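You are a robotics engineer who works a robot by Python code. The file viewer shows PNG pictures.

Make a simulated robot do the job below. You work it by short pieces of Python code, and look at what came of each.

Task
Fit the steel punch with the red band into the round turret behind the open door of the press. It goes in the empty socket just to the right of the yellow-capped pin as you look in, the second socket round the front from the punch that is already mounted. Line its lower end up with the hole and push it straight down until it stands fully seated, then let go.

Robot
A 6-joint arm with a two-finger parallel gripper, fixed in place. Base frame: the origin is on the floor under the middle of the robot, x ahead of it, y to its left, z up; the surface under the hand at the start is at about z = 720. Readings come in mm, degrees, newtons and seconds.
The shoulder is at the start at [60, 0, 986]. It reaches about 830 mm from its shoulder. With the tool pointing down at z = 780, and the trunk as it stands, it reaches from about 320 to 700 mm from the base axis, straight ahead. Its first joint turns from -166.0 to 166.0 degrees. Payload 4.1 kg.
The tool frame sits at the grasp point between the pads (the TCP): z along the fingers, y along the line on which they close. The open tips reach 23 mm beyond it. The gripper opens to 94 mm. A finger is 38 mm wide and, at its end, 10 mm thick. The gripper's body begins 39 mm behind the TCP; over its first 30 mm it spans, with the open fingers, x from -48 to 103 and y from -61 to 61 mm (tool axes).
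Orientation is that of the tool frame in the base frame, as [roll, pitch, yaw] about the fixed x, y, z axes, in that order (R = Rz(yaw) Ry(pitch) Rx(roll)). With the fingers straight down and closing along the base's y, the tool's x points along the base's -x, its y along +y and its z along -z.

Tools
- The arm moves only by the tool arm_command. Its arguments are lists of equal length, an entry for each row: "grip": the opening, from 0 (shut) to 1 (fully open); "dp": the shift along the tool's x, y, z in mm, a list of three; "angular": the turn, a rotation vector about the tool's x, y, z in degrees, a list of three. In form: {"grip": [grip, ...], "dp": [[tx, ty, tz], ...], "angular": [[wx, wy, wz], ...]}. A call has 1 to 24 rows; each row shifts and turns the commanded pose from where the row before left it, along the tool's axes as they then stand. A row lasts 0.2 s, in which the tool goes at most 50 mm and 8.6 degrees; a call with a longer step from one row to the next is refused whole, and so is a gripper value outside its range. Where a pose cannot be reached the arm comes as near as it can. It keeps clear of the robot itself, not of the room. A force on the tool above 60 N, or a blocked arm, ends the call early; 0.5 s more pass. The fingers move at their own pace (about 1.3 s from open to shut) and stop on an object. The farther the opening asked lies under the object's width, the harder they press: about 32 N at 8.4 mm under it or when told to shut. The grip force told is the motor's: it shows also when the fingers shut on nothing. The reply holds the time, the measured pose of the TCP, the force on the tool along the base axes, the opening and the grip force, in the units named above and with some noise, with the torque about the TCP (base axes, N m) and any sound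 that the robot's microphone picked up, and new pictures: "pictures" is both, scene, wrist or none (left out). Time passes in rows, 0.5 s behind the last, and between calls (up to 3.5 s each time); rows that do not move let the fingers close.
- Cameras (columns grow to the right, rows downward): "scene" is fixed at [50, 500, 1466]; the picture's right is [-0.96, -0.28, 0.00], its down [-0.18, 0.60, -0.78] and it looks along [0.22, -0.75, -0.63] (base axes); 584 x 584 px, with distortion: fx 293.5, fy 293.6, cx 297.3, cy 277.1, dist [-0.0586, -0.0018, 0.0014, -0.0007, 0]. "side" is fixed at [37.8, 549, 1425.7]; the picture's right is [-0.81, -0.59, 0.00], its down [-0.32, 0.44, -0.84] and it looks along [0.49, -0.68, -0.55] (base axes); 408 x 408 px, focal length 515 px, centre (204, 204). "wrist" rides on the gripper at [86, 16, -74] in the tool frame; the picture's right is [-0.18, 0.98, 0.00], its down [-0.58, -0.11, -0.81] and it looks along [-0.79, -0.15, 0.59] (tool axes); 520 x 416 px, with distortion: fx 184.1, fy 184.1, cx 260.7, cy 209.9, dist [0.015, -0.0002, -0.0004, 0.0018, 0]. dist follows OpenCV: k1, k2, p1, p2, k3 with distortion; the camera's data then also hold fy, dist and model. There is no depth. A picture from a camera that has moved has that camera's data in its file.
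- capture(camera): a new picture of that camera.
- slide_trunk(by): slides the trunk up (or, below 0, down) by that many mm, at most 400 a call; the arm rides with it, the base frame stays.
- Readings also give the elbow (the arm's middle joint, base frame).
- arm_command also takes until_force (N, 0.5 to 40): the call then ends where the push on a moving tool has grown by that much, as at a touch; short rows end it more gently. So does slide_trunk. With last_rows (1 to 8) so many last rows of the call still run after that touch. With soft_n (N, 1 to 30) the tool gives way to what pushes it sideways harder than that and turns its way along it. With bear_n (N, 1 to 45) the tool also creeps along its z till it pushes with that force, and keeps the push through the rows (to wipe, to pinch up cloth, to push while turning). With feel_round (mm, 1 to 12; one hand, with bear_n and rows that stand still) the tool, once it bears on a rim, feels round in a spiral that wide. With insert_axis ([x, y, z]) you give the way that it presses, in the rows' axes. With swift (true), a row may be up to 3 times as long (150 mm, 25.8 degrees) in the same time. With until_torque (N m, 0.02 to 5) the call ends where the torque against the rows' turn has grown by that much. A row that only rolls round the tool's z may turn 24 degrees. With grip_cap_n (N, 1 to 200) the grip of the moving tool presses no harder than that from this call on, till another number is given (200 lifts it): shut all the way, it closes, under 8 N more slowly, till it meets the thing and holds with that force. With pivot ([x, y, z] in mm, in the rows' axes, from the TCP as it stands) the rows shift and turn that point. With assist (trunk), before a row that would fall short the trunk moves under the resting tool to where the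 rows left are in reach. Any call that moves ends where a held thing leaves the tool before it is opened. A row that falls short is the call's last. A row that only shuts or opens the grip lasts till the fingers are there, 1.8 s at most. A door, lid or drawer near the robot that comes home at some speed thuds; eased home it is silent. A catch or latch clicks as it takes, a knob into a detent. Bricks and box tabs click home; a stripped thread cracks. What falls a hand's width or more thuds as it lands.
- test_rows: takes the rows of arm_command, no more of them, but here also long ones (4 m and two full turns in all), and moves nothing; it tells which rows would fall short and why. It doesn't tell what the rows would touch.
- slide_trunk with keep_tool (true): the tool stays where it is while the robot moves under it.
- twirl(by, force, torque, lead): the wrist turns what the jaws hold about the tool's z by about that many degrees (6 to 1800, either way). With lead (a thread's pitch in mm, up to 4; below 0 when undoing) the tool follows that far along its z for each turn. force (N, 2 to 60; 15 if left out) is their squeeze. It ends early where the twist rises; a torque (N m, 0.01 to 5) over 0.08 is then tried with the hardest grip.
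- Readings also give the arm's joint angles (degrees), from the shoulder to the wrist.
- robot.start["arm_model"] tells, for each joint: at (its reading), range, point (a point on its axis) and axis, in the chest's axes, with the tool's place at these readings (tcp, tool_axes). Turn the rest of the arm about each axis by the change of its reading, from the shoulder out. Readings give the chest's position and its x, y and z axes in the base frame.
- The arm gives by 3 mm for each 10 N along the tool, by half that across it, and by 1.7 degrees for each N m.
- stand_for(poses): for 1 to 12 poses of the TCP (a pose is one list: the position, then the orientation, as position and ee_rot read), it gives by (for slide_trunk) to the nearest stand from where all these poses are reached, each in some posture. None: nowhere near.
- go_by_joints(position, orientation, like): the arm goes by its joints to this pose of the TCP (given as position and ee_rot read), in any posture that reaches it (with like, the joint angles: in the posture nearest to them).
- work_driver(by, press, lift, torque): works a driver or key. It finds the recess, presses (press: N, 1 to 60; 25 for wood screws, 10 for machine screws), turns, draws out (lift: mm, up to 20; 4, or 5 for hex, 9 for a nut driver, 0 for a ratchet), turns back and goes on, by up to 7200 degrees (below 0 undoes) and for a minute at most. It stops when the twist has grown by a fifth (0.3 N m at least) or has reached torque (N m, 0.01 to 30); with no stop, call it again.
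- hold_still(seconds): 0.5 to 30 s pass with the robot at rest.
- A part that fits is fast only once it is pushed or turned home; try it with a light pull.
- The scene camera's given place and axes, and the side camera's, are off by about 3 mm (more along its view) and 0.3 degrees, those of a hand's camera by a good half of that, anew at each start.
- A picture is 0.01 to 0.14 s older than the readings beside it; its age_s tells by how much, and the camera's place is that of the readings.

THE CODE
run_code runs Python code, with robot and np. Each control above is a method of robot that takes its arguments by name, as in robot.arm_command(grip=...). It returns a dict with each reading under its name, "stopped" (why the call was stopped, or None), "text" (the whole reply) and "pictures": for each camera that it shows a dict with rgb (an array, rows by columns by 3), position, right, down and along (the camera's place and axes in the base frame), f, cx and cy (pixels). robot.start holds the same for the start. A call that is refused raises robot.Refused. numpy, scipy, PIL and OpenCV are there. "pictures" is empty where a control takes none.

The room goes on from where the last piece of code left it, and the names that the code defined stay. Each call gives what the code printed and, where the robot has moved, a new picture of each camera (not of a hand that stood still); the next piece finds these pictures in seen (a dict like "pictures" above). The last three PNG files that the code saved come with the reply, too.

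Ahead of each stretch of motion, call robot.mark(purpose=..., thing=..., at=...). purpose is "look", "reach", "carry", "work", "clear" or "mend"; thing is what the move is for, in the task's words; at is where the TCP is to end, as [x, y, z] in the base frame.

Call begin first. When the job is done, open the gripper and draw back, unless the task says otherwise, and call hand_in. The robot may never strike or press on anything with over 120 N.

Request:
begin()

```text
The code runs in /workdir/runs/start0.
time: 0.0
position: [475.6, -37.6, 1052.7]
ee_rot: [180.0, 0.1, 180.0]
wrist_force: [-0.6, -0.9, 0.2]
moment: [0.02, 0.0, 0.01]
gripper_width: 93.8
finger_force: 0.0
joint angles: [5.3, 9.1, 0.0, 98.8, 0.0, 72.1, -5.2]
elbow: [143.7, -8.8, 1288.9]
trunk travel left (down, up): [-416.0, 174.0]
chest position: [-0.1, -0.8, 997.6]
chest axes: [[1.0, -0.0002, 0.0], [0.0002, 1.0, -0.0005], [0.0, 0.0005, 1.0]]
at 0 s; pictures: scene, wrist, side
```

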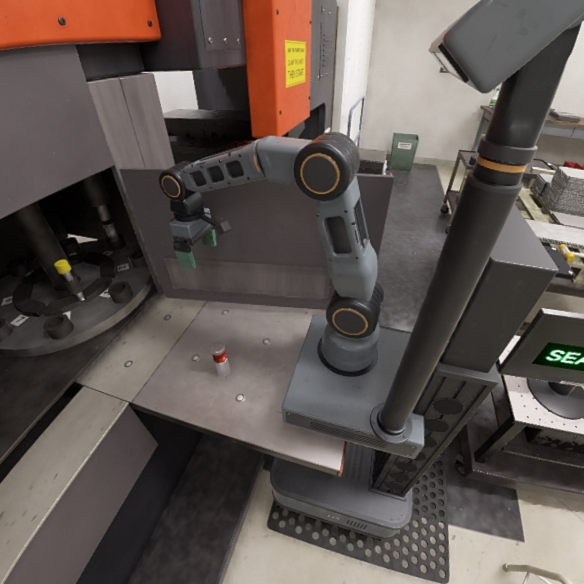

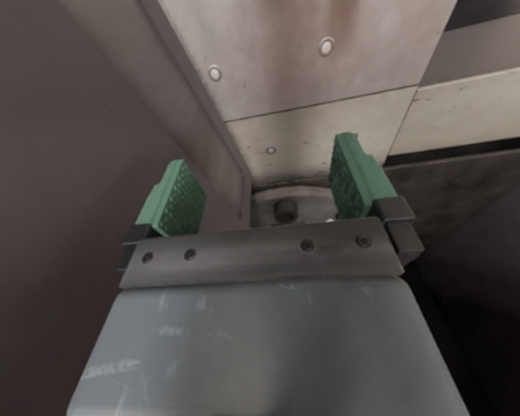

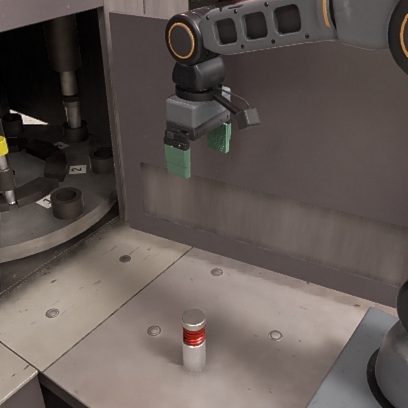

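```python
import numpy as np, cv2
from PIL import Image
S=robot.start
print({k:v for k,v in S.items() if k!='pictures'})
for k,p in S['pictures'].items():
    print(k,{a:b for a,b in p.items() if a!='rgb'}, p['rgb'].shape)
def crop(p,box,sc,name):
    im=Image.fromarray(np.asarray(p['rgb']).astype(np.uint8)).crop(box)
    im=im.resize((im.width*sc,im.height*sc),Image.BICUBIC); im.save(name)
crop(S['pictures']['scene'],(0,170,260,420),4,'a.png')
crop(S['pictures']['side'],(0,0,408,408),3,'b.png')
crop(S['pictures']['side'],(0,60,140,260),6,'c.png')
```

```text
{'stopped': None, 'text': 'time: 0.0\nposition: [475.6, -37.6, 1052.7]\nee_rot: [180.0, 0.1, 180.0]\nwrist_force: [-0.6, -0.9, 0.2]\nmoment: [0.02, 0.0, 0.01]\ngripper_width: 93.8\nfinger_force: 0.0\njoint angles: [5.3, 9.1, 0.0, 98.8, 0.0, 72.1, -5.2]\nelbow: [143.7, -8.8, 1288.9]\ntrunk travel left (down, up): [-416.0, 174.0]\nchest position: [-0.1, -0.8, 997.6]\nchest axes: [[1.0, -0.0002, 0.0], [0.0002, 1.0, -0.0005], [0.0, 0.0005, 1.0]]', 'time': 0.0, 'position': [475.6, -37.6, 1052.7], 'ee_rot': [180.0, 0.1, 180.0], 'wrist_force': [-0.6, -0.9, 0.2], 'moment': [0.02, 0.0, 0.01], 'gripper_width': 93.8, 'finger_force': 0.0, 'joint angles': [5.3, 9.1, 0.0, 98.8, 0.0, 72.1, -5.2], 'elbow': [143.7, -8.8, 1288.9], 'trunk travel left (down, up)': [-416.0, 174.0], 'chest position': [-0.1, -0.8, 997.6], 'chest axes': [[1.0, -0.0002, 0.0], [0.0002, 1.0, -0.0005], [0.0, 0.0005, 1.0]], 'arm_model': {'at': [5.25, 9.11, 0.0, 98.84, 0.0, 72.06, -5.24], 'range': [[-164.0, 164.0], [-84.0, 118.0], [0.0, 0.0], [2.0, 147.0], [-164.0, 164.0], [-115.0, 115.0], [-172.0, 172.0]], 'point': [[60.0, -0.4, -172.2], [60.0, -0.4, -11.3], [74.8, -1.8, 81.1], [144.9, -8.4, 291.2], [258.1, -18.8, 292.4], [475.1, -38.7, 221.8], [475.1, -38.7,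 151.8]], 'axis': [[0.0, 0.0005, -1.0], [0.0916, 0.9958, 0.0005], [0.0, 0.0, 0.0], [0.0916, 0.9958, 0.0005], [0.9473, -0.087, -0.3083], [0.0916, 0.9958, 0.0004], [-0.0001, 0.0004, -1.0]], 'slides': [False, False, False, False, False, False, False], 'tcp': [475.0, -38.6, 44.8], 'tool_axes': [[-1.0, 0.0002, 0.0001], [0.0002, 1.0, 0.0004], [-0.0001, 0.0004, -1.0]]}}
scene {'position': array([  50.,  500., 1466.]), 'right': array([-0.9596, -0.2815,  0.    ]), 'down': array([-0.1762,  0.6006, -0.7799]), 'along': array([ 0.2196, -0.7483, -0.626 ]), 'f': 293.5, 'cx': 297.3, 'cy': 277.1, 'fy': 293.6, 'dist': array([-0.0586, -0.0018,  0.0014, -0.0007,  0.    ]), 'model': 'radial', 'age_s': 0.064} (584, 584, 3)
wrist {'position': array([ 387.9,  -21.6, 1127.7]), 'right': array([ 0.1849,  0.9827, -0.0016]), 'down': array([ 0.582 , -0.1082,  0.8059]), 'along': array([ 0.7919, -0.15  , -0.592 ]), 'f': 184.1, 'cx': 260.7, 'cy': 209.9, 'fy': 184.1, 'dist': array([ 0.015 , -0.0002, -0.0004,  0.0018,  0.    ]), 'model': 'radial', 'age_s': 0.044} (416, 520, 3)
side {'position': array([  37.8,  549. , 1425.7]), 'right': array([-0.8099, -0.5866,  0.    ]), 'down': array([-0.3204,  0.4423, -0.8377]), 'along': array([ 0.4914, -0.6784, -0.5462]), 'f': 514.8, 'cx': 204.0, 'cy': 204.0, 'age_s': 0.109} (408, 408, 3)
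at 0 s; pictures: a.png, b.png, c.png
```

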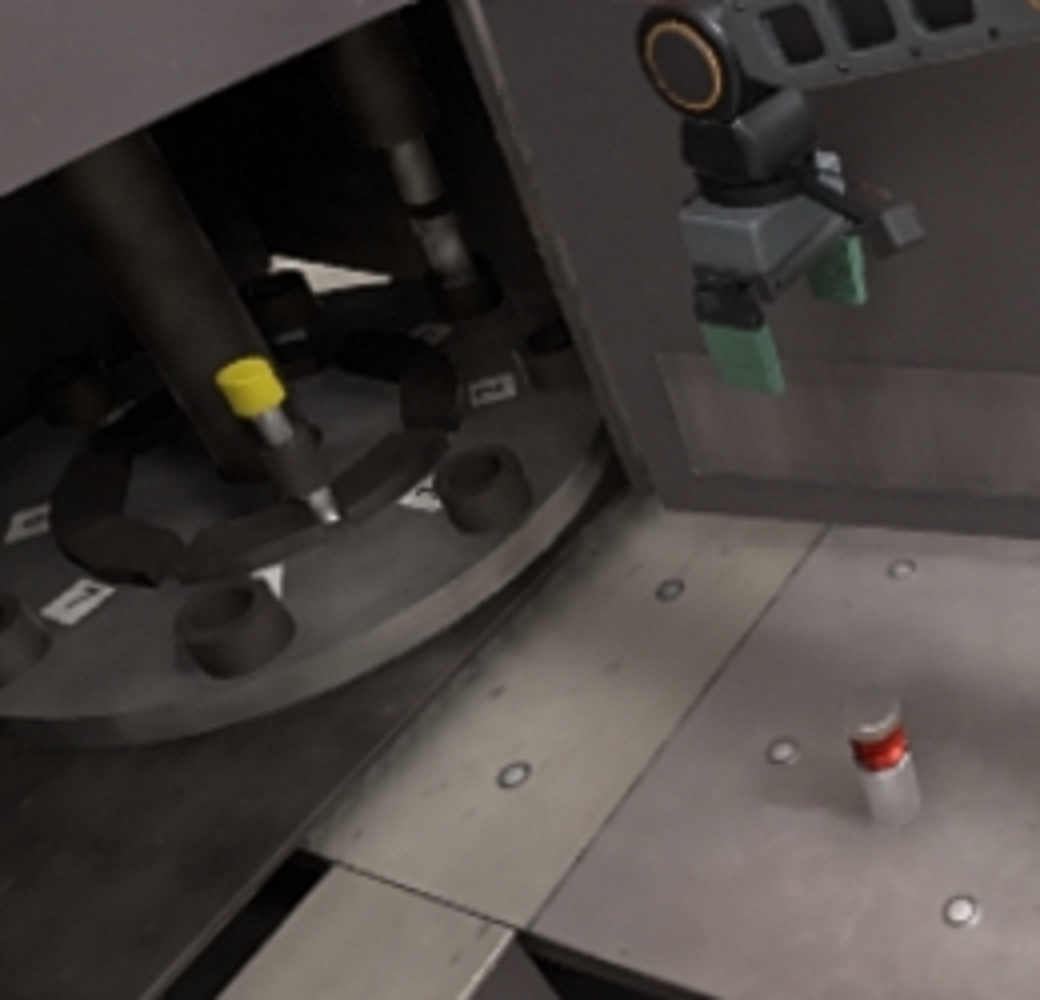

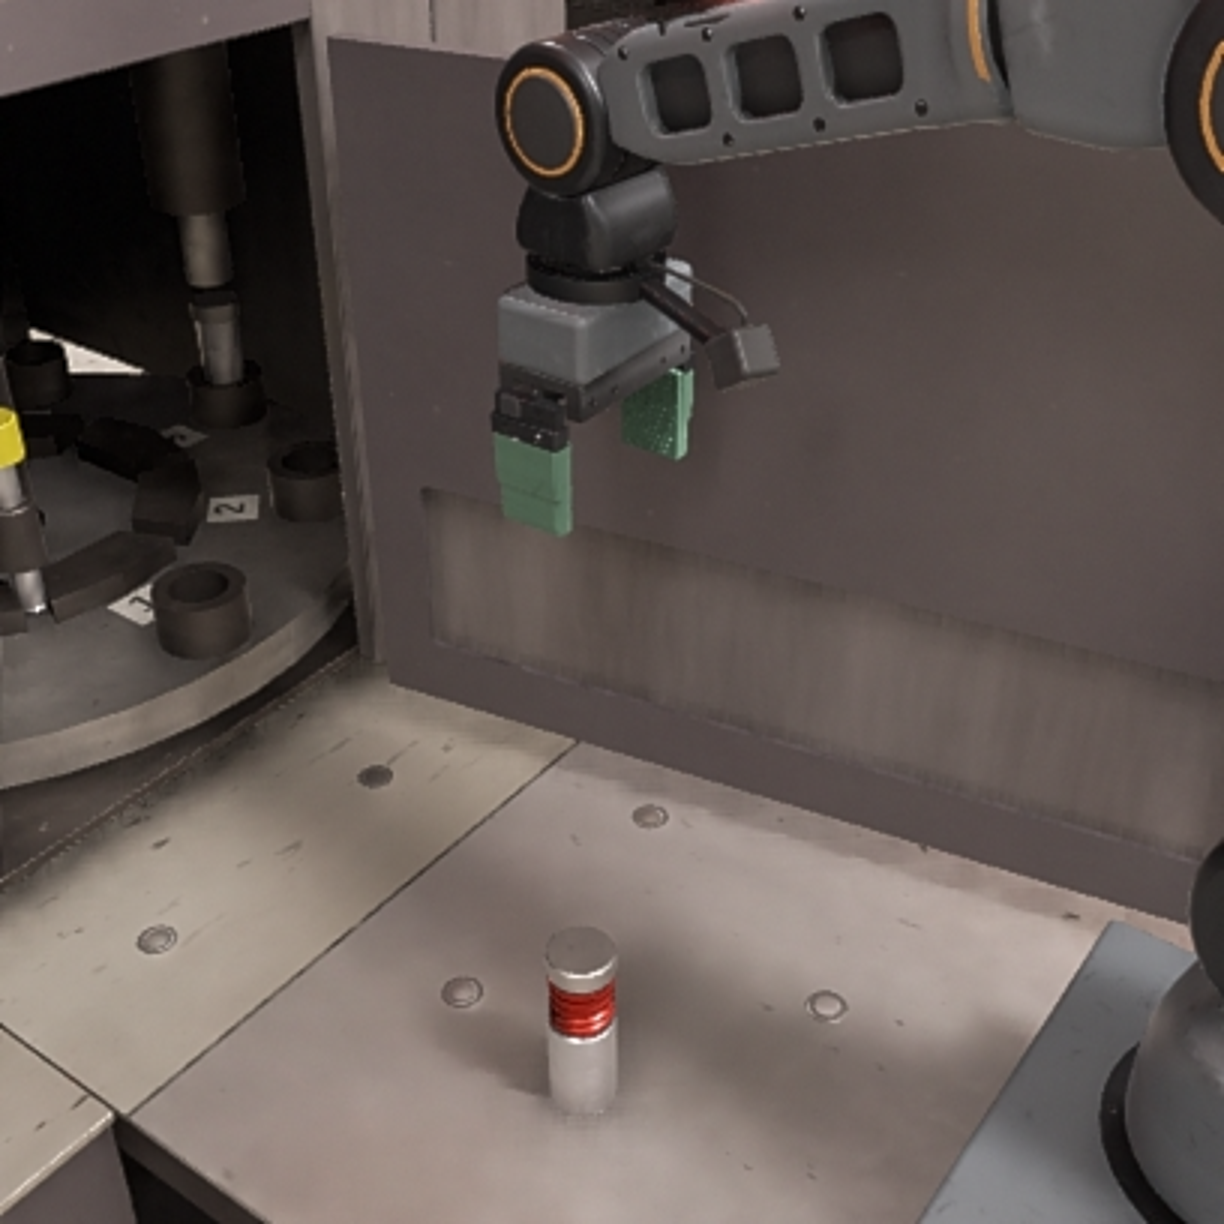

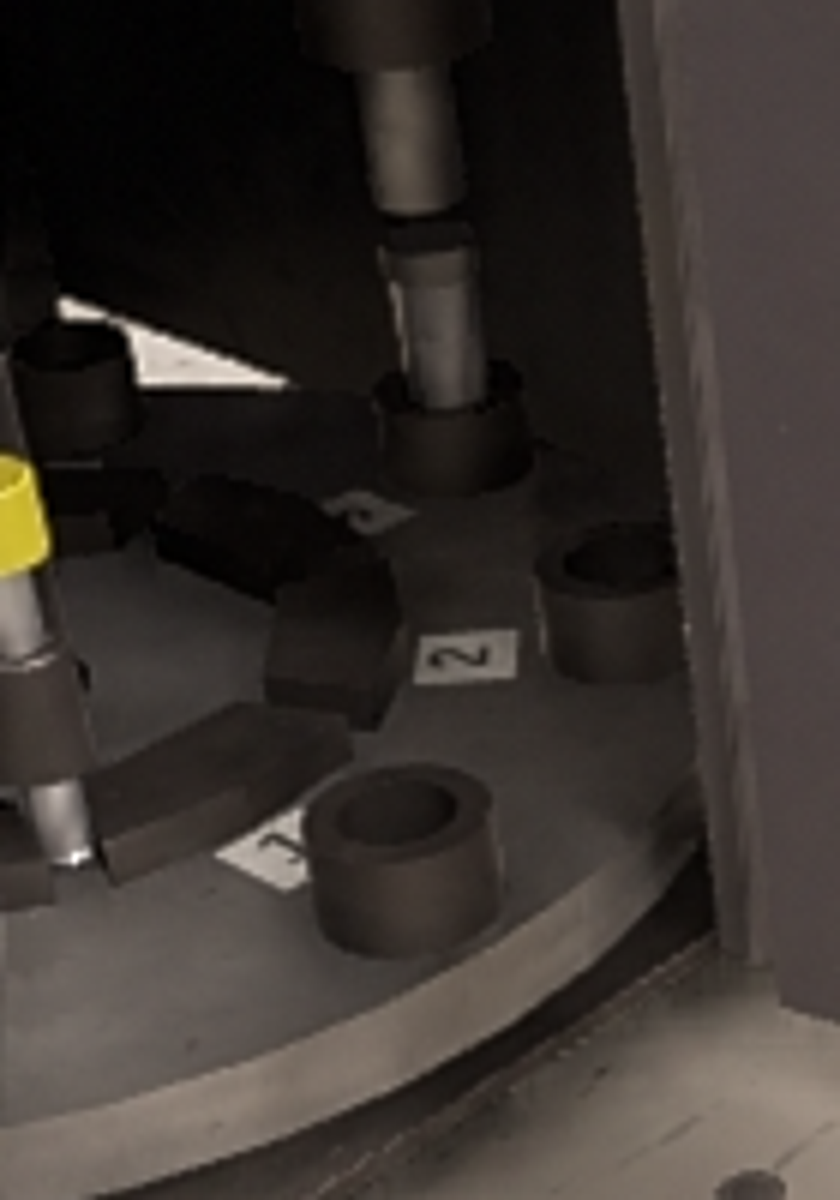

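```python
def avg(cam,n=8):
    ps=[robot.capture(camera=cam)['pictures'][cam] for i in range(n)]
    p=dict(ps[-1]); p['rgb']=np.mean([np.asarray(q['rgb'],float) for q in ps],0)
    for k in ['position','right','down','along']: p[k]=np.mean([q[k] for q in ps],0)
    return p
A={c:avg(c) for c in ['scene','side','wrist']}
def crop(p,box,sc,name,g=1.0,pts=None,grid=0):
    a=np.clip(np.asarray(p['rgb'],float)/255,0,1)**g
    a=a[box[1]:box[3],box[0]:box[2]]
    a=cv2.resize(a,None,fx=sc,fy=sc,interpolation=cv2.INTER_CUBIC)
    a=np.ascontiguousarray((np.clip(a,0,1)*255).astype(np.uint8))
    f=lambda u,v:(int(round((u-box[0]+.5)*sc-.5)),int(round((v-box[1]+.5)*sc-.5)))
    if grid:
        for u in range((box[0]//grid+1)*grid,box[2],grid):
            x,_=f(u,0); cv2.line(a,(x,0),(x,8),(0,255,0),1); cv2.putText(a,str(u),(x-12,22),0,0.4,(0,255,0),1)
        for v in range((box[1]//grid+1)*grid,box[3],grid):
            _,y=f(0,v); cv2.line(a,(0,y),(8,y),(0,255,0),1); cv2.putText(a,str(v),(10,y+4),0,0.4,(0,255,0),1)
    if pts is not None:
        for u,v in pts:
            if np.isfinite(u) and abs(u)<5000 and abs(v)<5000: cv2.circle(a,f(u,v),1,(0,255,255),-1)
    Image.fromarray(a).save(name)
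def KD(p):
    K=np.array([[p['f'],0,p['cx']],[0,p.get('fy',p['f']),p['cy']],[0,0,1.]])
    D=np.array(p.get('dist',np.zeros(5)),float)
    return K,D
def Rm(p):
    R=np.array([p['right'],p['down'],p['along']],float)
    u,s,vt=np.linalg.svd(R); return u@vt
def ray(p,u,v):
    K,D=KD(p)
    x=cv2.undistortPointsIter(np.array([[[u,v]]],float),K,D,None,None,(3,50,1e-9))[0,0]
    d=Rm(p).T@np.array([x[0],x[1],1]); return np.array(p['position'],float),d/np.linalg.norm(d)
def proj(p,P):
    K,D=KD(p); P=np.atleast_2d(np.array(P,float))
    c=(P-p['position'])@Rm(p).T
    return cv2.projectPoints(c,np.zeros(3),np.zeros(3),K,D)[0][:,0]
def onz(p,u,v,z):
    o,d=ray(p,u,v); return o+d*(z-o[2])/d[2]
def tri(*obs):
    M=np.zeros((3,3));b=np.zeros(3);rs=[ray(*o) for o in obs]
    for o,d in rs:
        N=np.eye(3)-np.outer(d,d);M+=N;b+=N@o
    X=np.linalg.solve(M,b)
    return X.round(1),[round(float(np.linalg.norm(np.cross(X-o,d))),1) for o,d in rs]
crop(A['scene'],(0,130,200,400),5,'a.png',0.55,grid=20)
crop(A['side'],(0,0,200,280),5,'b.png',0.55,grid=20)
crop(A['wrist'],(200,130,360,250),7,'c.png',0.6,grid=10)
```

```text
at 0 s; pictures: a.png, b.png, c.png
```

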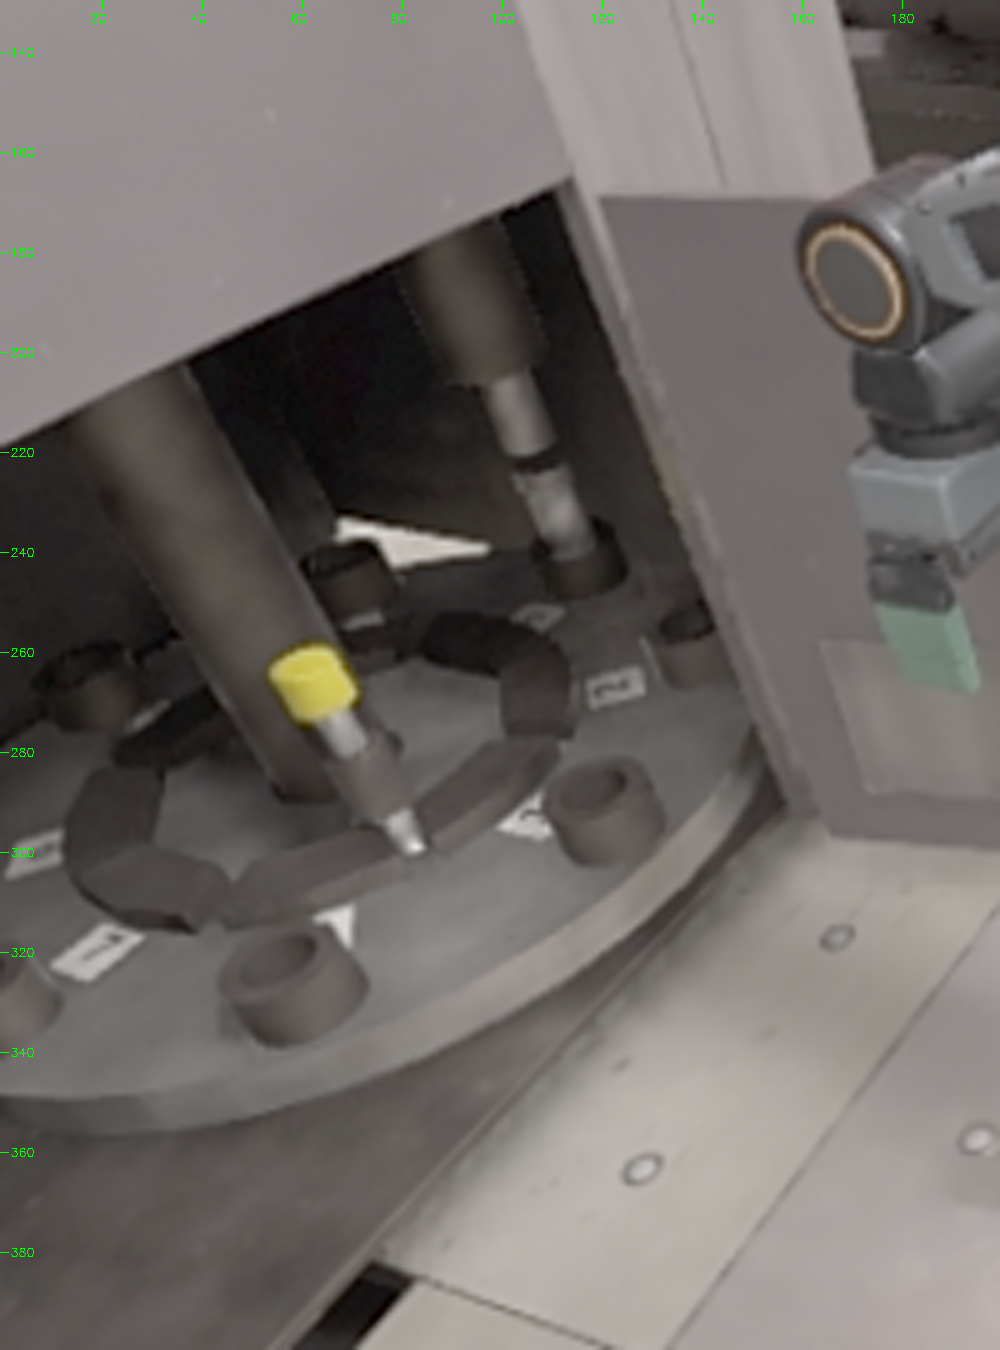

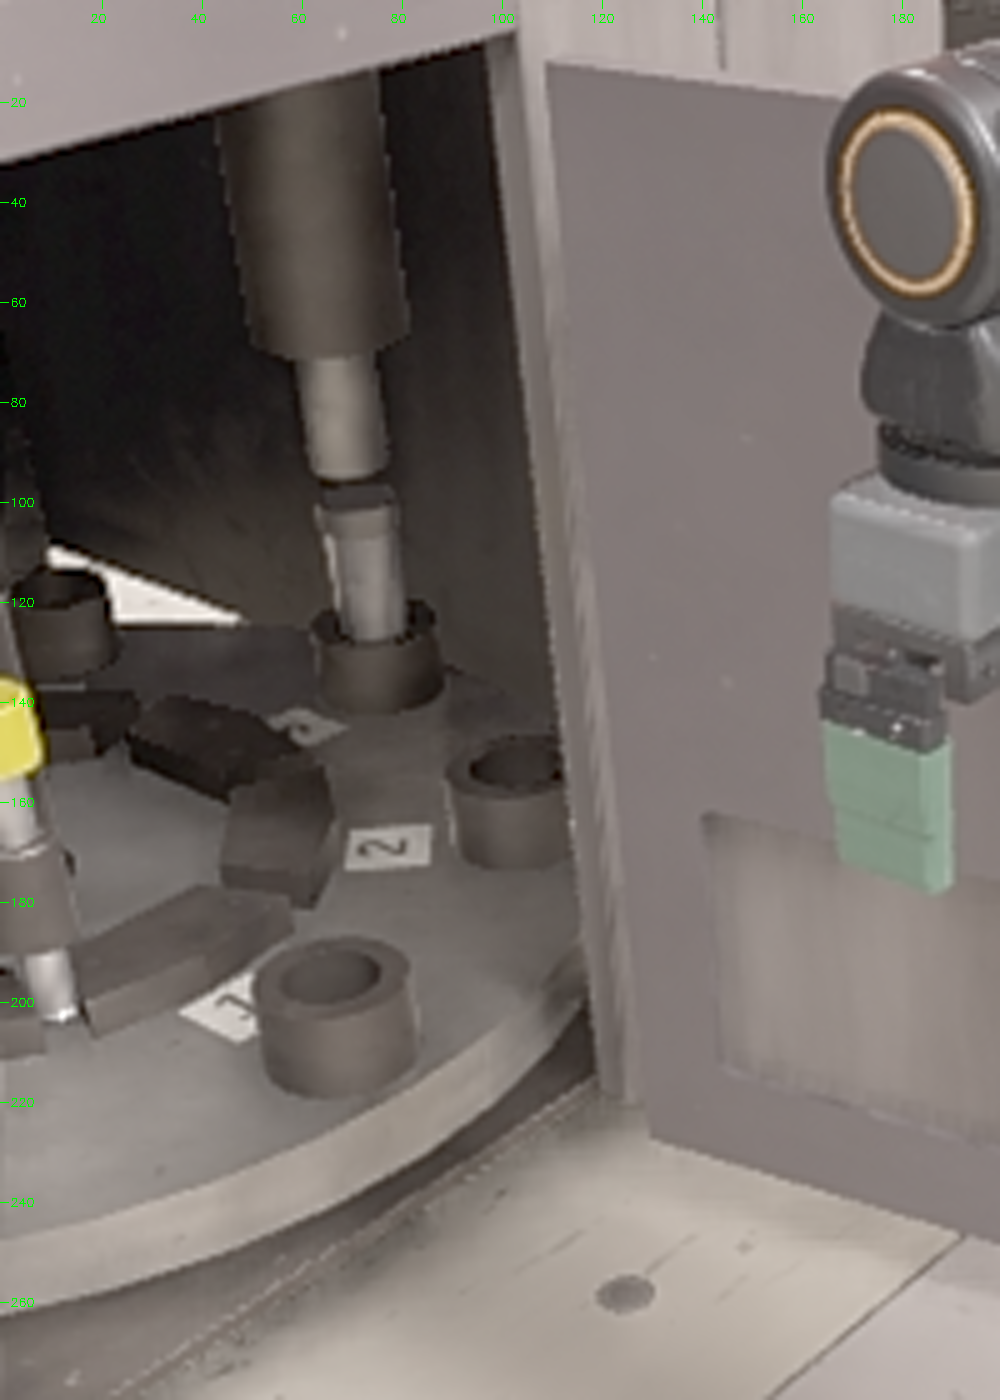

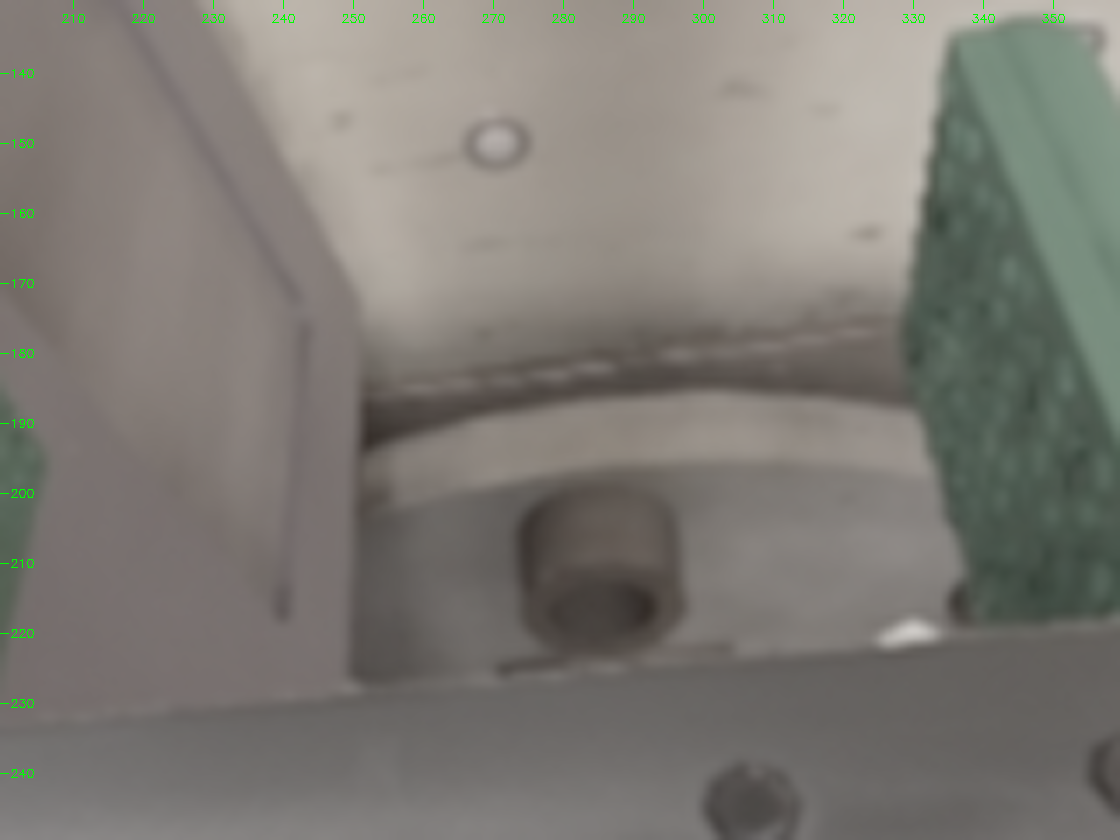

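```python
sc,sd,w0=A['scene'],A['side'],A['wrist']
def q(box,s,x,y): return (box[0]+(x+.5)/s-.5, box[1]+(y+.5)/s-.5)
qa=lambda x,y:(sc,*q((0,130),5,x,y)); qb=lambda x,y:(sd,*q((0,0),5,x,y)); qc=lambda x,y:(w0,*q((200,130),7,x,y))
print('socket',tri(qa(591,791),qb(331,977),qc(602,610)))
print('ball',tri(qa(837,937),qb(626,1293),qc(497,143)))
print('ball2',tri((sc,225.2,311.7),(sd,216.3,271.8),(w0,215,73)))
print('ball3',tri((sc,195.2,357.5),(sd,153.5,330.3),(w0,326,46.5)))
print('top corner',tri(qa(573,178),qb(516,32)))
print('jamb foot',onz(*qa(790,812),720),onz(*qb(600,1098),720),onz(*qb(640,1105),720))
print('door foot',onz(*qa(828,836),720),onz(*qb(652,1136),720), onz(sd,396,307,720))
print('pin foot',tri(qa(413,850),qb(62,1017)))
crop(sd,(170,295,220,385),12,'a.png',1,grid=10)
crop(sc,(200,335,245,385),18,'b.png',1,grid=10)
crop(sc,(0,0,400,450),3,'c.png',0.7,grid=20)
```

```text
socket (array([829.6, -32.8, 835.3]), [4.4, 4.0, 3.3])
ball (array([684.2, -50.7, 720.2]), [3.5, 1.9, 3.2])
ball2 (array([ 496.7, -127.1,  725.9]), [2.0, 0.6, 1.4])
ball3 (array([499.1,  69.5, 719.9]), [2.4, 1.3, 2.1])
top corner (array([ 726.2, -100.8, 1228.1]), [2.2, 2.2])
jamb foot [ 804.28442526 -152.0271556   720.        ] [ 797.6388454  -154.56564069  720.        ] [ 778.05120251 -161.51200832  720.        ]
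door foot [ 758.45072586 -137.07786007  720.        ] [ 756.0107377  -146.08616789  720.        ] [ 161.6171114  -250.55339496  720.        ]
pin foot (array([881.5,  62.4, 850.2]), [3.1, 3.1])
at 0 s; pictures: a.png, b.png, c.png
```

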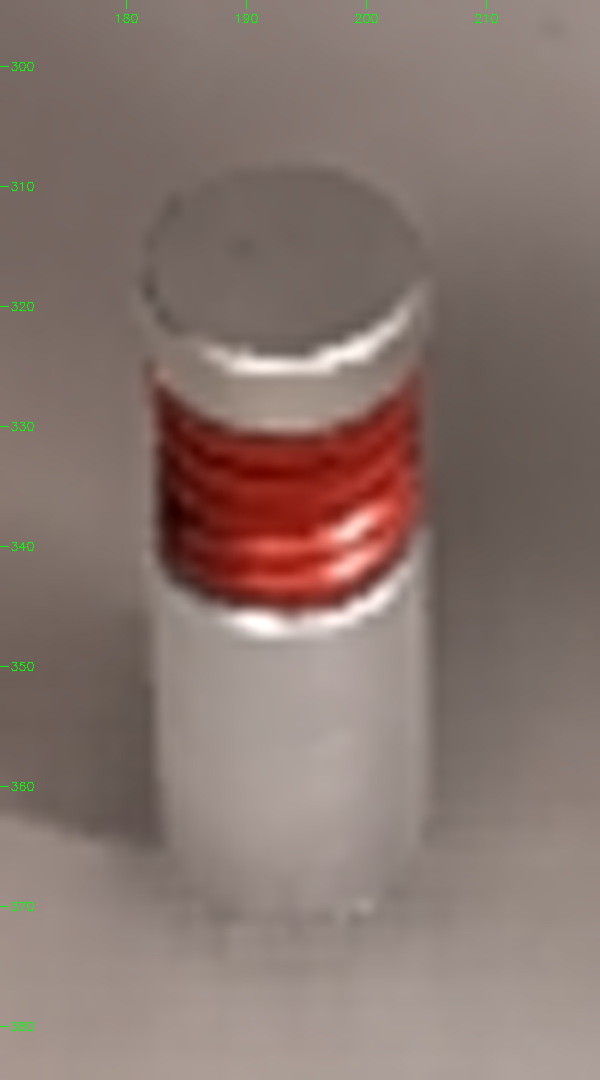

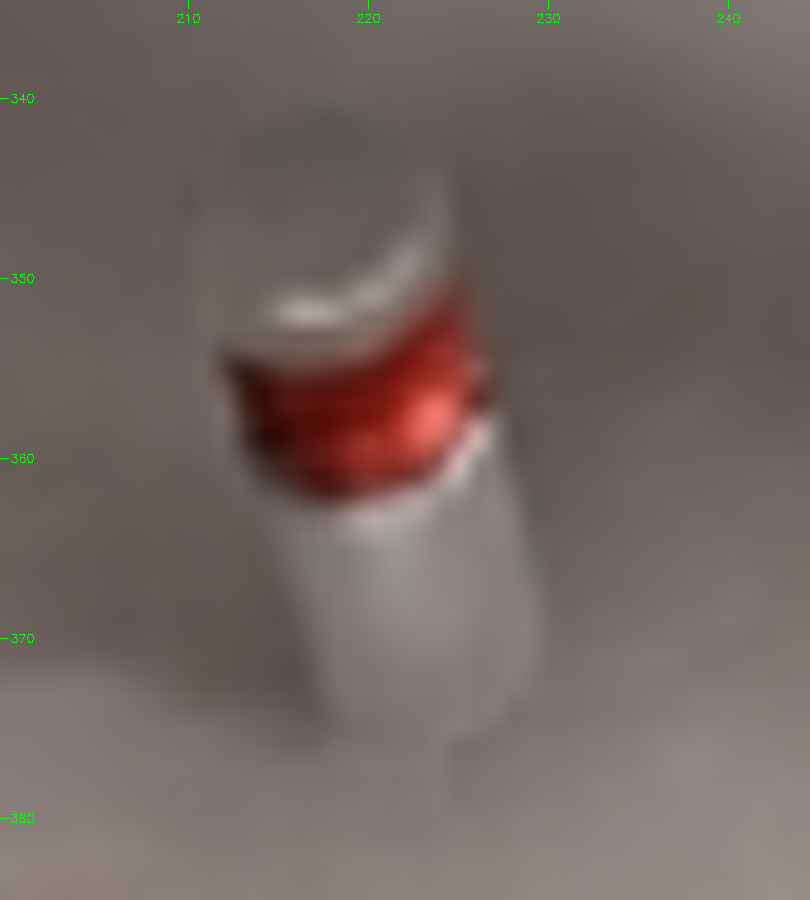

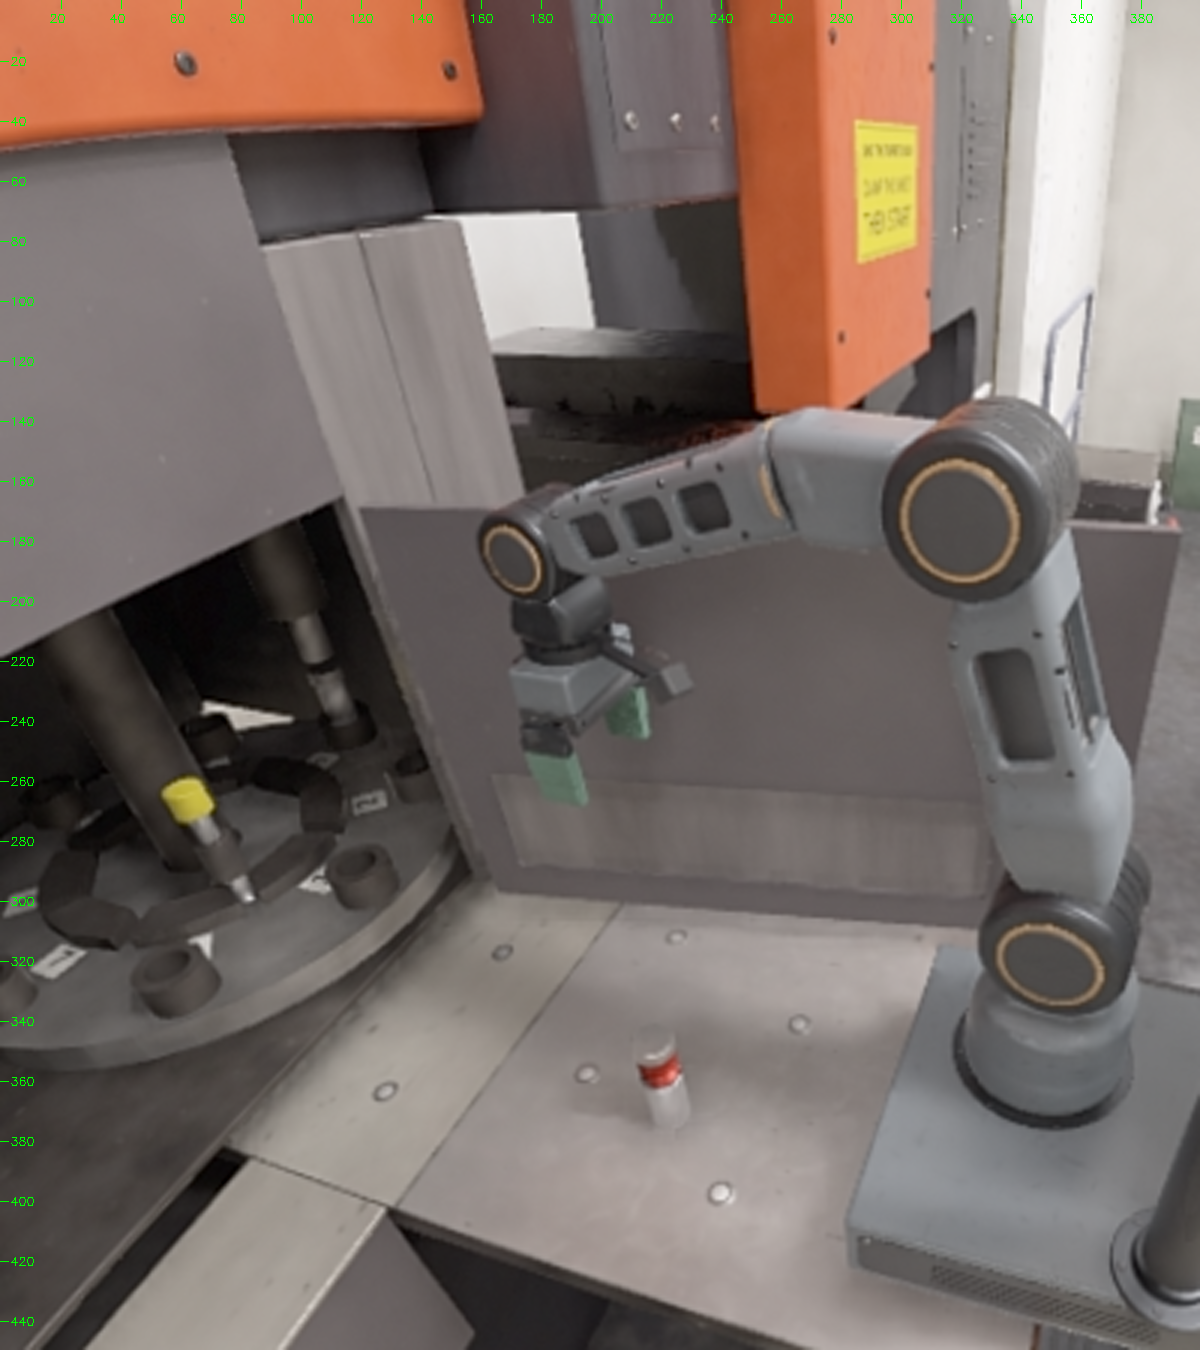

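```python
from scipy.spatial.transform import Rotation as Ro
def circ(c,r,n=48):
    a=np.linspace(0,2*np.pi,n,endpoint=False); return np.c_[c[0]+r*np.cos(a),c[1]+r*np.sin(a),np.full(n,c[2])]
print('foot',onz(sd,194,363.3,720),onz(sc,223.5,370.7,720))
for z in (810,815,820,825,830): print(z,onz(sd,193.2,316.5,z).round(1),onz(sc,217.3,346.6,z).round(1))
for z in (825,830,835,840): print('sock',z,onz(*qb(331,977),z).round(1),onz(*qa(591,791),z).round(1),onz(*qc(602,610),z).round(1))
print('s2',onz(*qb(519,768),835),'s3',onz(*qb(373,624),835),'s0',onz(*qa(277,962),835), 'pin',onz(*qb(62,1017),815),onz(*qa(413,850),815))
P=onz(sd,194,363.3,720)
d=(P+[0,0,50]-sd['position'])@sd['along']; print('dia body',22.8*d/sd['f'],'head',23.8*(d-27)/sd['f'])
d=(np.array([830,-33,835])-sd['position'])@sd['along']; print('sock outer',160/5*d/sd['f'],'inner',102/5*d/sd['f'])
pts=np.vstack([circ([P[0],P[1],z],20) for z in (720,773,805,817)])
crop(sd,(170,295,220,385),12,'a.png',1,pts=proj(sd,pts))
C=onz(*qb(331,977),835)
pts=np.vstack([circ(C,21),circ(C,33),circ(C-[0,0,40],33)])
crop(sd,(40,175,100,230),16,'b.png',.6,pts=proj(sd,pts))
def Rtool(t,yaw):
    t=np.radians(t); R=np.array([[-np.cos(t),0,-np.sin(t)],[0,1,0],[np.sin(t),0,-np.cos(t)]]).T
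    return Ro.from_euler('z',yaw,degrees=True).as_matrix()@R
eul=lambda R:Ro.from_matrix(R).as_euler('xyz',degrees=True)
for t in (45,50,55,60):
    for yaw in (0,13,35,55):
        print(t,yaw,robot.stand_for(poses=[[P[0],P[1],800,*eul(Rtool(t,yaw))]])['text'][:150])
    print(t,'sock',robot.stand_for(poses=[[830,-33,z,*eul(Rtool(t,-2.5))] for z in (870,940)])['text'][:150])
```

```text
foot [395.28052086  84.47210936 720.        ] [395.70981732  88.12612    720.        ]
810 [407.9  68.2 810. ] [406.3  73.2 810. ]
815 [404.9  72.1 815. ] [403.6  76.5 815. ]
820 [401.9  76.  820. ] [400.9  79.7 820. ]
825 [398.9  79.9 825. ] [398.1  83.  825. ]
830 [395.9  83.8 830. ] [395.4  86.2 830. ]
sock 825 [845.2 -48.5 825. ] [846.2 -38.8 825. ] [839.1 -33.1 825. ]
sock 830 [838.5 -43.5 830. ] [840.  -34.6 830. ] [831.7 -32.9 830. ]
sock 835 [831.7 -38.5 835. ] [833.8 -30.4 835. ] [824.2 -32.7 835. ]
sock 840 [825.  -33.5 840. ] [827.6 -26.2 840. ] [816.8 -32.5 840. ]
s2 [ 906.00625175 -225.10720159  835.        ] s3 [1094.19655571 -300.08503656  835.        ] s0 [908.42768736 155.20314024 835.        ] pin [928.32529738  32.56952883 815.        ] [933.81313685  37.74479645 815.        ]
dia body 37.598962215127706 head 37.99978775701314
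sock outer 68.79603543123545 inner 43.857472587412595
45 0 by: 100.0
45 13 by: 100.0
45 35 by: 100.0
45 55 by: 0.0
45 sock by: None
50 0 by: 100.0
50 13 by: 100.0
50 35 by: 100.0
50 55 by: 0.0
50 sock by: None
55 0 by: 100.0
55 13 by: 100.0
55 35 by: 100.0
55 55 by: 0.0
55 sock by: None
60 0 by: 100.0
60 13 by: 100.0
60 35 by: 100.0
60 55 by: 0.0
60 sock by: 0.0
at 0 s; pictures: scene, wrist, side, a.png, b.png
```

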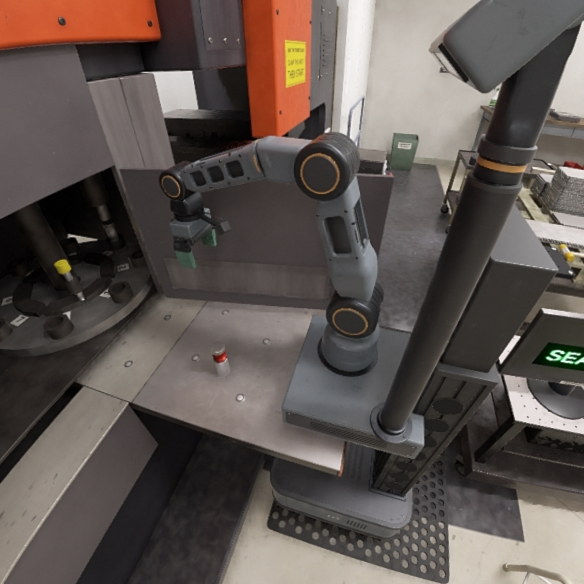

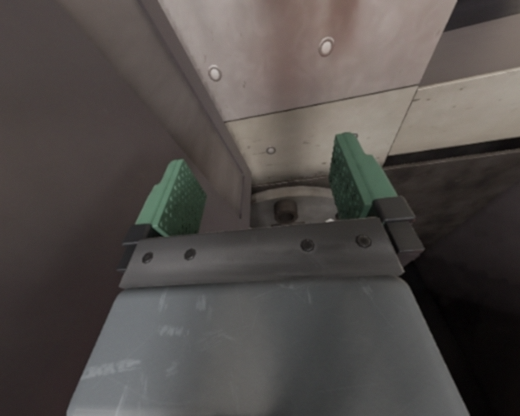

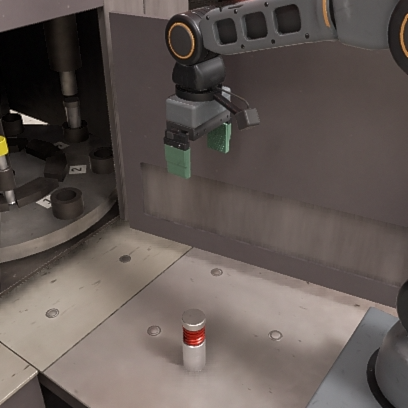

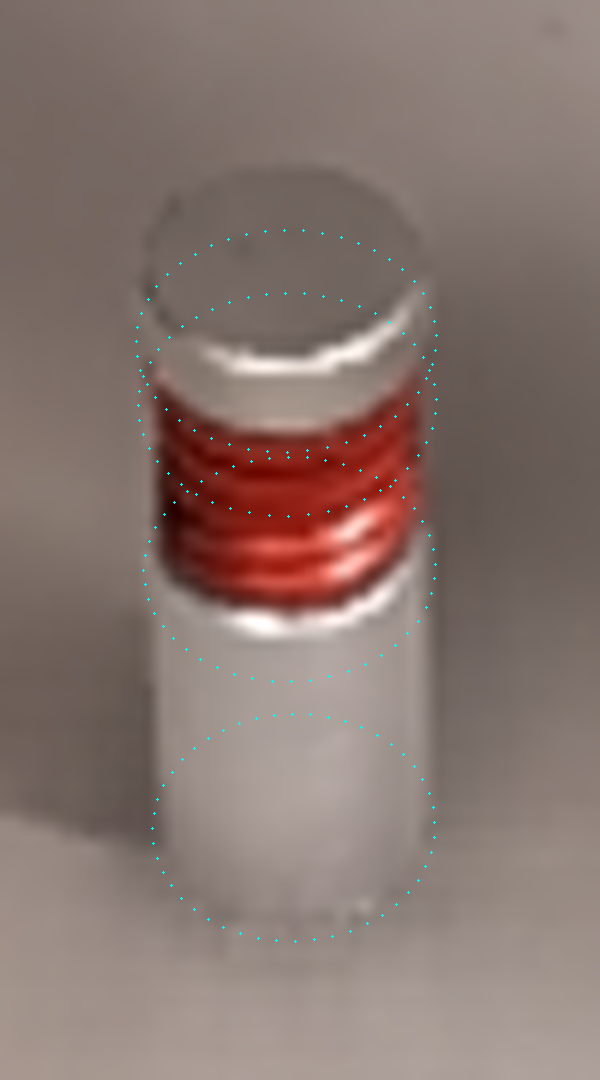

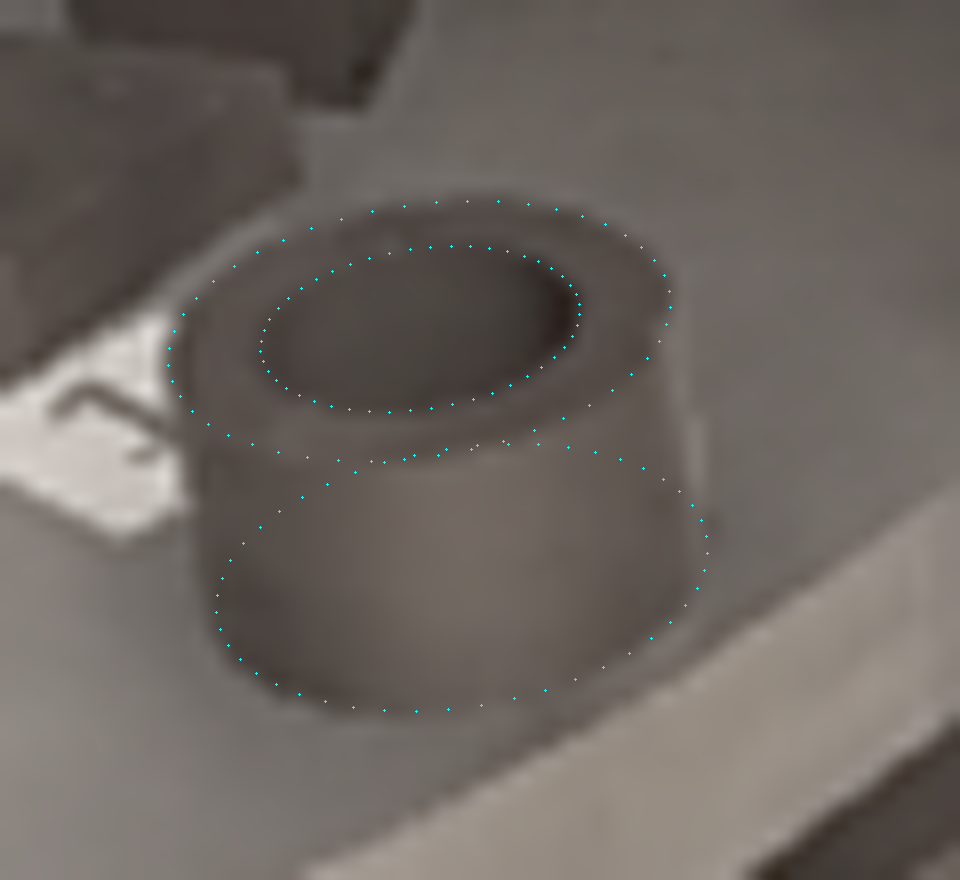

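```python
from scipy.optimize import least_squares
M=S['arm_model']; chest=np.array(S['chest position'])
print('model tcp',np.array(M['tcp'])+chest,S['position'])
idx=[0,1,3,4,5,6]
off=np.array(S['position'])-np.array(M['tcp'])
def fk(qq,tr=0,allp=False):
    R=np.eye(3);t=np.zeros(3);pts=[]
    for i,a in zip(idx,qq):
        p=np.array(M['point'][i]);ax=np.array(M['axis'][i]);ax=ax/np.linalg.norm(ax)
        pts.append(R@p+t+off+[0,0,tr])
        Ri=Ro.from_rotvec(ax*np.radians(a-M['at'][i])).as_matrix()
        t=t+R@(p-Ri@p);R=R@Ri
    X=R@np.array(M['tcp'])+t+off+[0,0,tr];RR=R@np.array(M['tool_axes']).T
    return (X,RR,np.array(pts)) if allp else (X,RR)
def ik(X,R,q0,tr=0):
    def f(qq):
        x,r=fk(qq,tr); return np.r_[x-X,200*Ro.from_matrix(r@R.T).as_rotvec(),1e-3*(qq-q0)]
    s=least_squares(f,np.array(q0,float)); return s.x,np.linalg.norm(s.fun[:6])
np.set_printoptions(suppress=True,precision=1,linewidth=160)
for tr in (0,60,100):
  for t in (60,65,70,75):
    print(tr,t,'pick',ik([396,85,812],Rtool(t,14.2),[-14,20,140,0,-40,0],tr)[0],'sock',ik([830,-33,885],Rtool(t,-2.4),[2,70,45,0,-10,0],tr)[0],ik([830,-33,945],Rtool(t,-2.4),[2,70,45,0,-10,0],tr)[0])
R0=Ro.from_euler('xyz',S['ee_rot'],degrees=True).as_matrix();X0=np.array(S['position'])
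def rows(X,R,way):
    dp=[];an=[]
    for x,r in way:
        dp.append((R.T@(np.array(x)-X)).tolist());an.append(Ro.from_matrix(R.T@r).as_rotvec(degrees=True).tolist());X=np.array(x,float);R=r
    return dp,an
def test(way,X=X0,R=R0,g=1):
    dp,an=rows(X,R,way); return robot.test_rows(grip=[g]*len(dp),dp=dp,angular=an)['text']
for t in (55,60,70):
    print(t,test([([650,-33,960],Rtool(t,-3)),([830,-33,950],Rtool(t,-2.4)),([830,-33,880],Rtool(t,-2.4)),([845,-33,880],Rtool(t,-2.4)),([860,-33,880],Rtool(t,-2.4))]))
for t in (60,70):
  for yaw in (14,35,45,55):
    print(t,yaw,test([([420,60,930],Rtool(t-10,10)),([396,85,880],Rtool(t,yaw)),([396,85,812],Rtool(t,yaw))]))
crop(sd,(150,60,280,190),8,'a.png',.7,pts=proj(sd,[X0+R0@np.array(v) for v in [(86,16,-74),(0,0,0),(19,57,23),(-19,57,23),(19,-47,23),(-19,-47,23),(103,16,-69),(120,16,-90)]]),grid=10)
```

```text
model tcp [ 474.9  -39.4 1042.4] [475.6, -37.6, 1052.7]
0 60 pick [-14.   32.8 154.5  -0.1 -67.3  -0. ] sock [ 2.5 65.7 50.9  1.7  3.4 -1.8] [ 2.5 60.3 50.5  0.6  9.2 -0.7]
0 65 pick [-14.   37.  154.5  -0.1 -76.4  -0.1] sock [ 2.5 65.3 54.2 -1.4 -4.5  1.3] [ 2.5 59.5 54.5  6.2  1.  -6.3]
0 70 pick [-14.   41.3 153.9  -0.2 -85.3  -0.1] sock [  2.5  65.4  56.6  -0.6 -12.    0.5] [ 2.5 59.2 57.5 -1.  -6.8  0.9]
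0 75 pick [-14.   45.7 153.   -0.2 -93.7  -0.1] sock [  2.5  66.1  58.1  -0.4 -19.1   0.3] [  2.5  59.5  59.7  -0.5 -14.2   0.4]
60 60 pick [-14.   49.3 148.3  -0.1 -77.7  -0.1] sock [ 2.5 72.7 48.  -7.9 -0.7  7.8] [ 2.5 65.7 50.9  1.7  3.4 -1.8]
60 65 pick [-14.   53.2 147.7  -0.1 -85.9  -0.1] sock [ 2.5 72.6 50.8 -0.8 -8.4  0.7] [ 2.5 65.3 54.2 -1.4 -4.5  1.3]
60 70 pick [-14.   57.1 146.6  -0.2 -93.7  -0.1] sock [  2.5  73.1  52.6  -0.4 -15.7   0.4] [  2.5  65.4  56.6  -0.6 -12.    0.5]
60 75 pick [ -14.    61.   145.1   -0.2 -101.1   -0.1] sock [  2.5  74.   53.5  -0.3 -22.6   0.2] [  2.5  66.1  58.1  -0.4 -19.1   0.3]
100 60 pick [-14.   59.  143.2  -0.1 -82.2  -0.1] sock [ 2.5 78.4 44.  -2.5 -2.4  2.4] [  2.5  70.2  49.4  12.7   0.5 -12.8]
100 65 pick [-14.   62.7 142.2  -0.1 -89.8  -0.1] sock [  2.5  78.5  46.6  -0.6 -10.    0.6] [ 2.5 70.  52.3 -0.9 -7.3  0.8]
100 70 pick [-14.   66.3 140.8  -0.2 -97.   -0.1] sock [  2.5  79.1  48.   -0.4 -17.1   0.3] [  2.5  70.3  54.3  -0.5 -14.7   0.4]
100 75 pick [ -14.    69.8  139.    -0.2 -103.8   -0.1] sock [  2.5  80.3  48.5  -0.3 -23.7   0.2] [  2.5  71.2  55.4  -0.3 -21.6   0.3]
55 every row is in reach
60 every row is in reach
70 would fall short: row 1, 2 (row 1: the arm can't take that pose from this posture; short by 55.0 mm and 20.0 degrees; another posture of the arm reaches the last pose; with assist the robot looks for a place from which the rows are in reach)
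60 14 would fall short: row 1, 2, 3 (row 1: the arm can't take that pose from this posture; short by 27.0 mm and 8.0 degrees; the last pose is in reach with the trunk moved by 100.0 mm; with assist the robot looks for a place from which the rows are in reach)
60 35 would fall short: row 1, 2, 3 (row 1: the arm can't take that pose from this posture; short by 27.0 mm and 8.0 degrees; the last pose is in reach with the trunk moved by 100.0 mm; with assist the robot looks for a place from which the rows are in reach)
60 45 would fall short: row 1, 2, 3 (row 1: the arm can't take that pose from this posture; short by 27.0 mm and 8.0 degrees; the last pose is in reach with the trunk moved by 50.0 mm; with assist the robot looks for a place from which the rows are in reach)
60 55 would fall short: row 1, 2, 3 (row 1: the arm can't take that pose from this posture; short by 27.0 mm and 8.0 degrees; another posture of the arm reaches the last pose; with assist the robot looks for a place from which the rows are in reach)
70 14 would fall short: row 1, 2, 3 (row 1: the arm can't take that pose from this posture; short by 48.0 mm and 17.0 degrees; the last pose is in reach with the trunk moved by 100.0 mm; with assist the robot looks for a place from which the rows are in reach)
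70 35 would fall short: row 1, 2, 3 (row 1: the arm can't take that pose from this posture; short by 48.0 mm and 17.0 degrees; the last pose is in reach with the trunk moved by 50.0 mm; with assist the robot looks for a place from which the rows are in reach)
70 45 would fall short: row 1, 2, 3 (row 1: the arm can't take that pose from this posture; short by 48.0 mm and 17.0 degrees; the last pose is in reach with the trunk moved by 50.0 mm; with assist the robot looks for a place from which the rows are in reach)
70 55 would fall short: row 1, 2, 3 (row 1: the arm can't take that pose from this posture; short by 48.0 mm and 17.0 degrees; another posture of the arm reaches the last pose; with assist the robot looks for a place from which the rows are in reach)
at 0 s; pictures: scene, wrist, side, a.png
```

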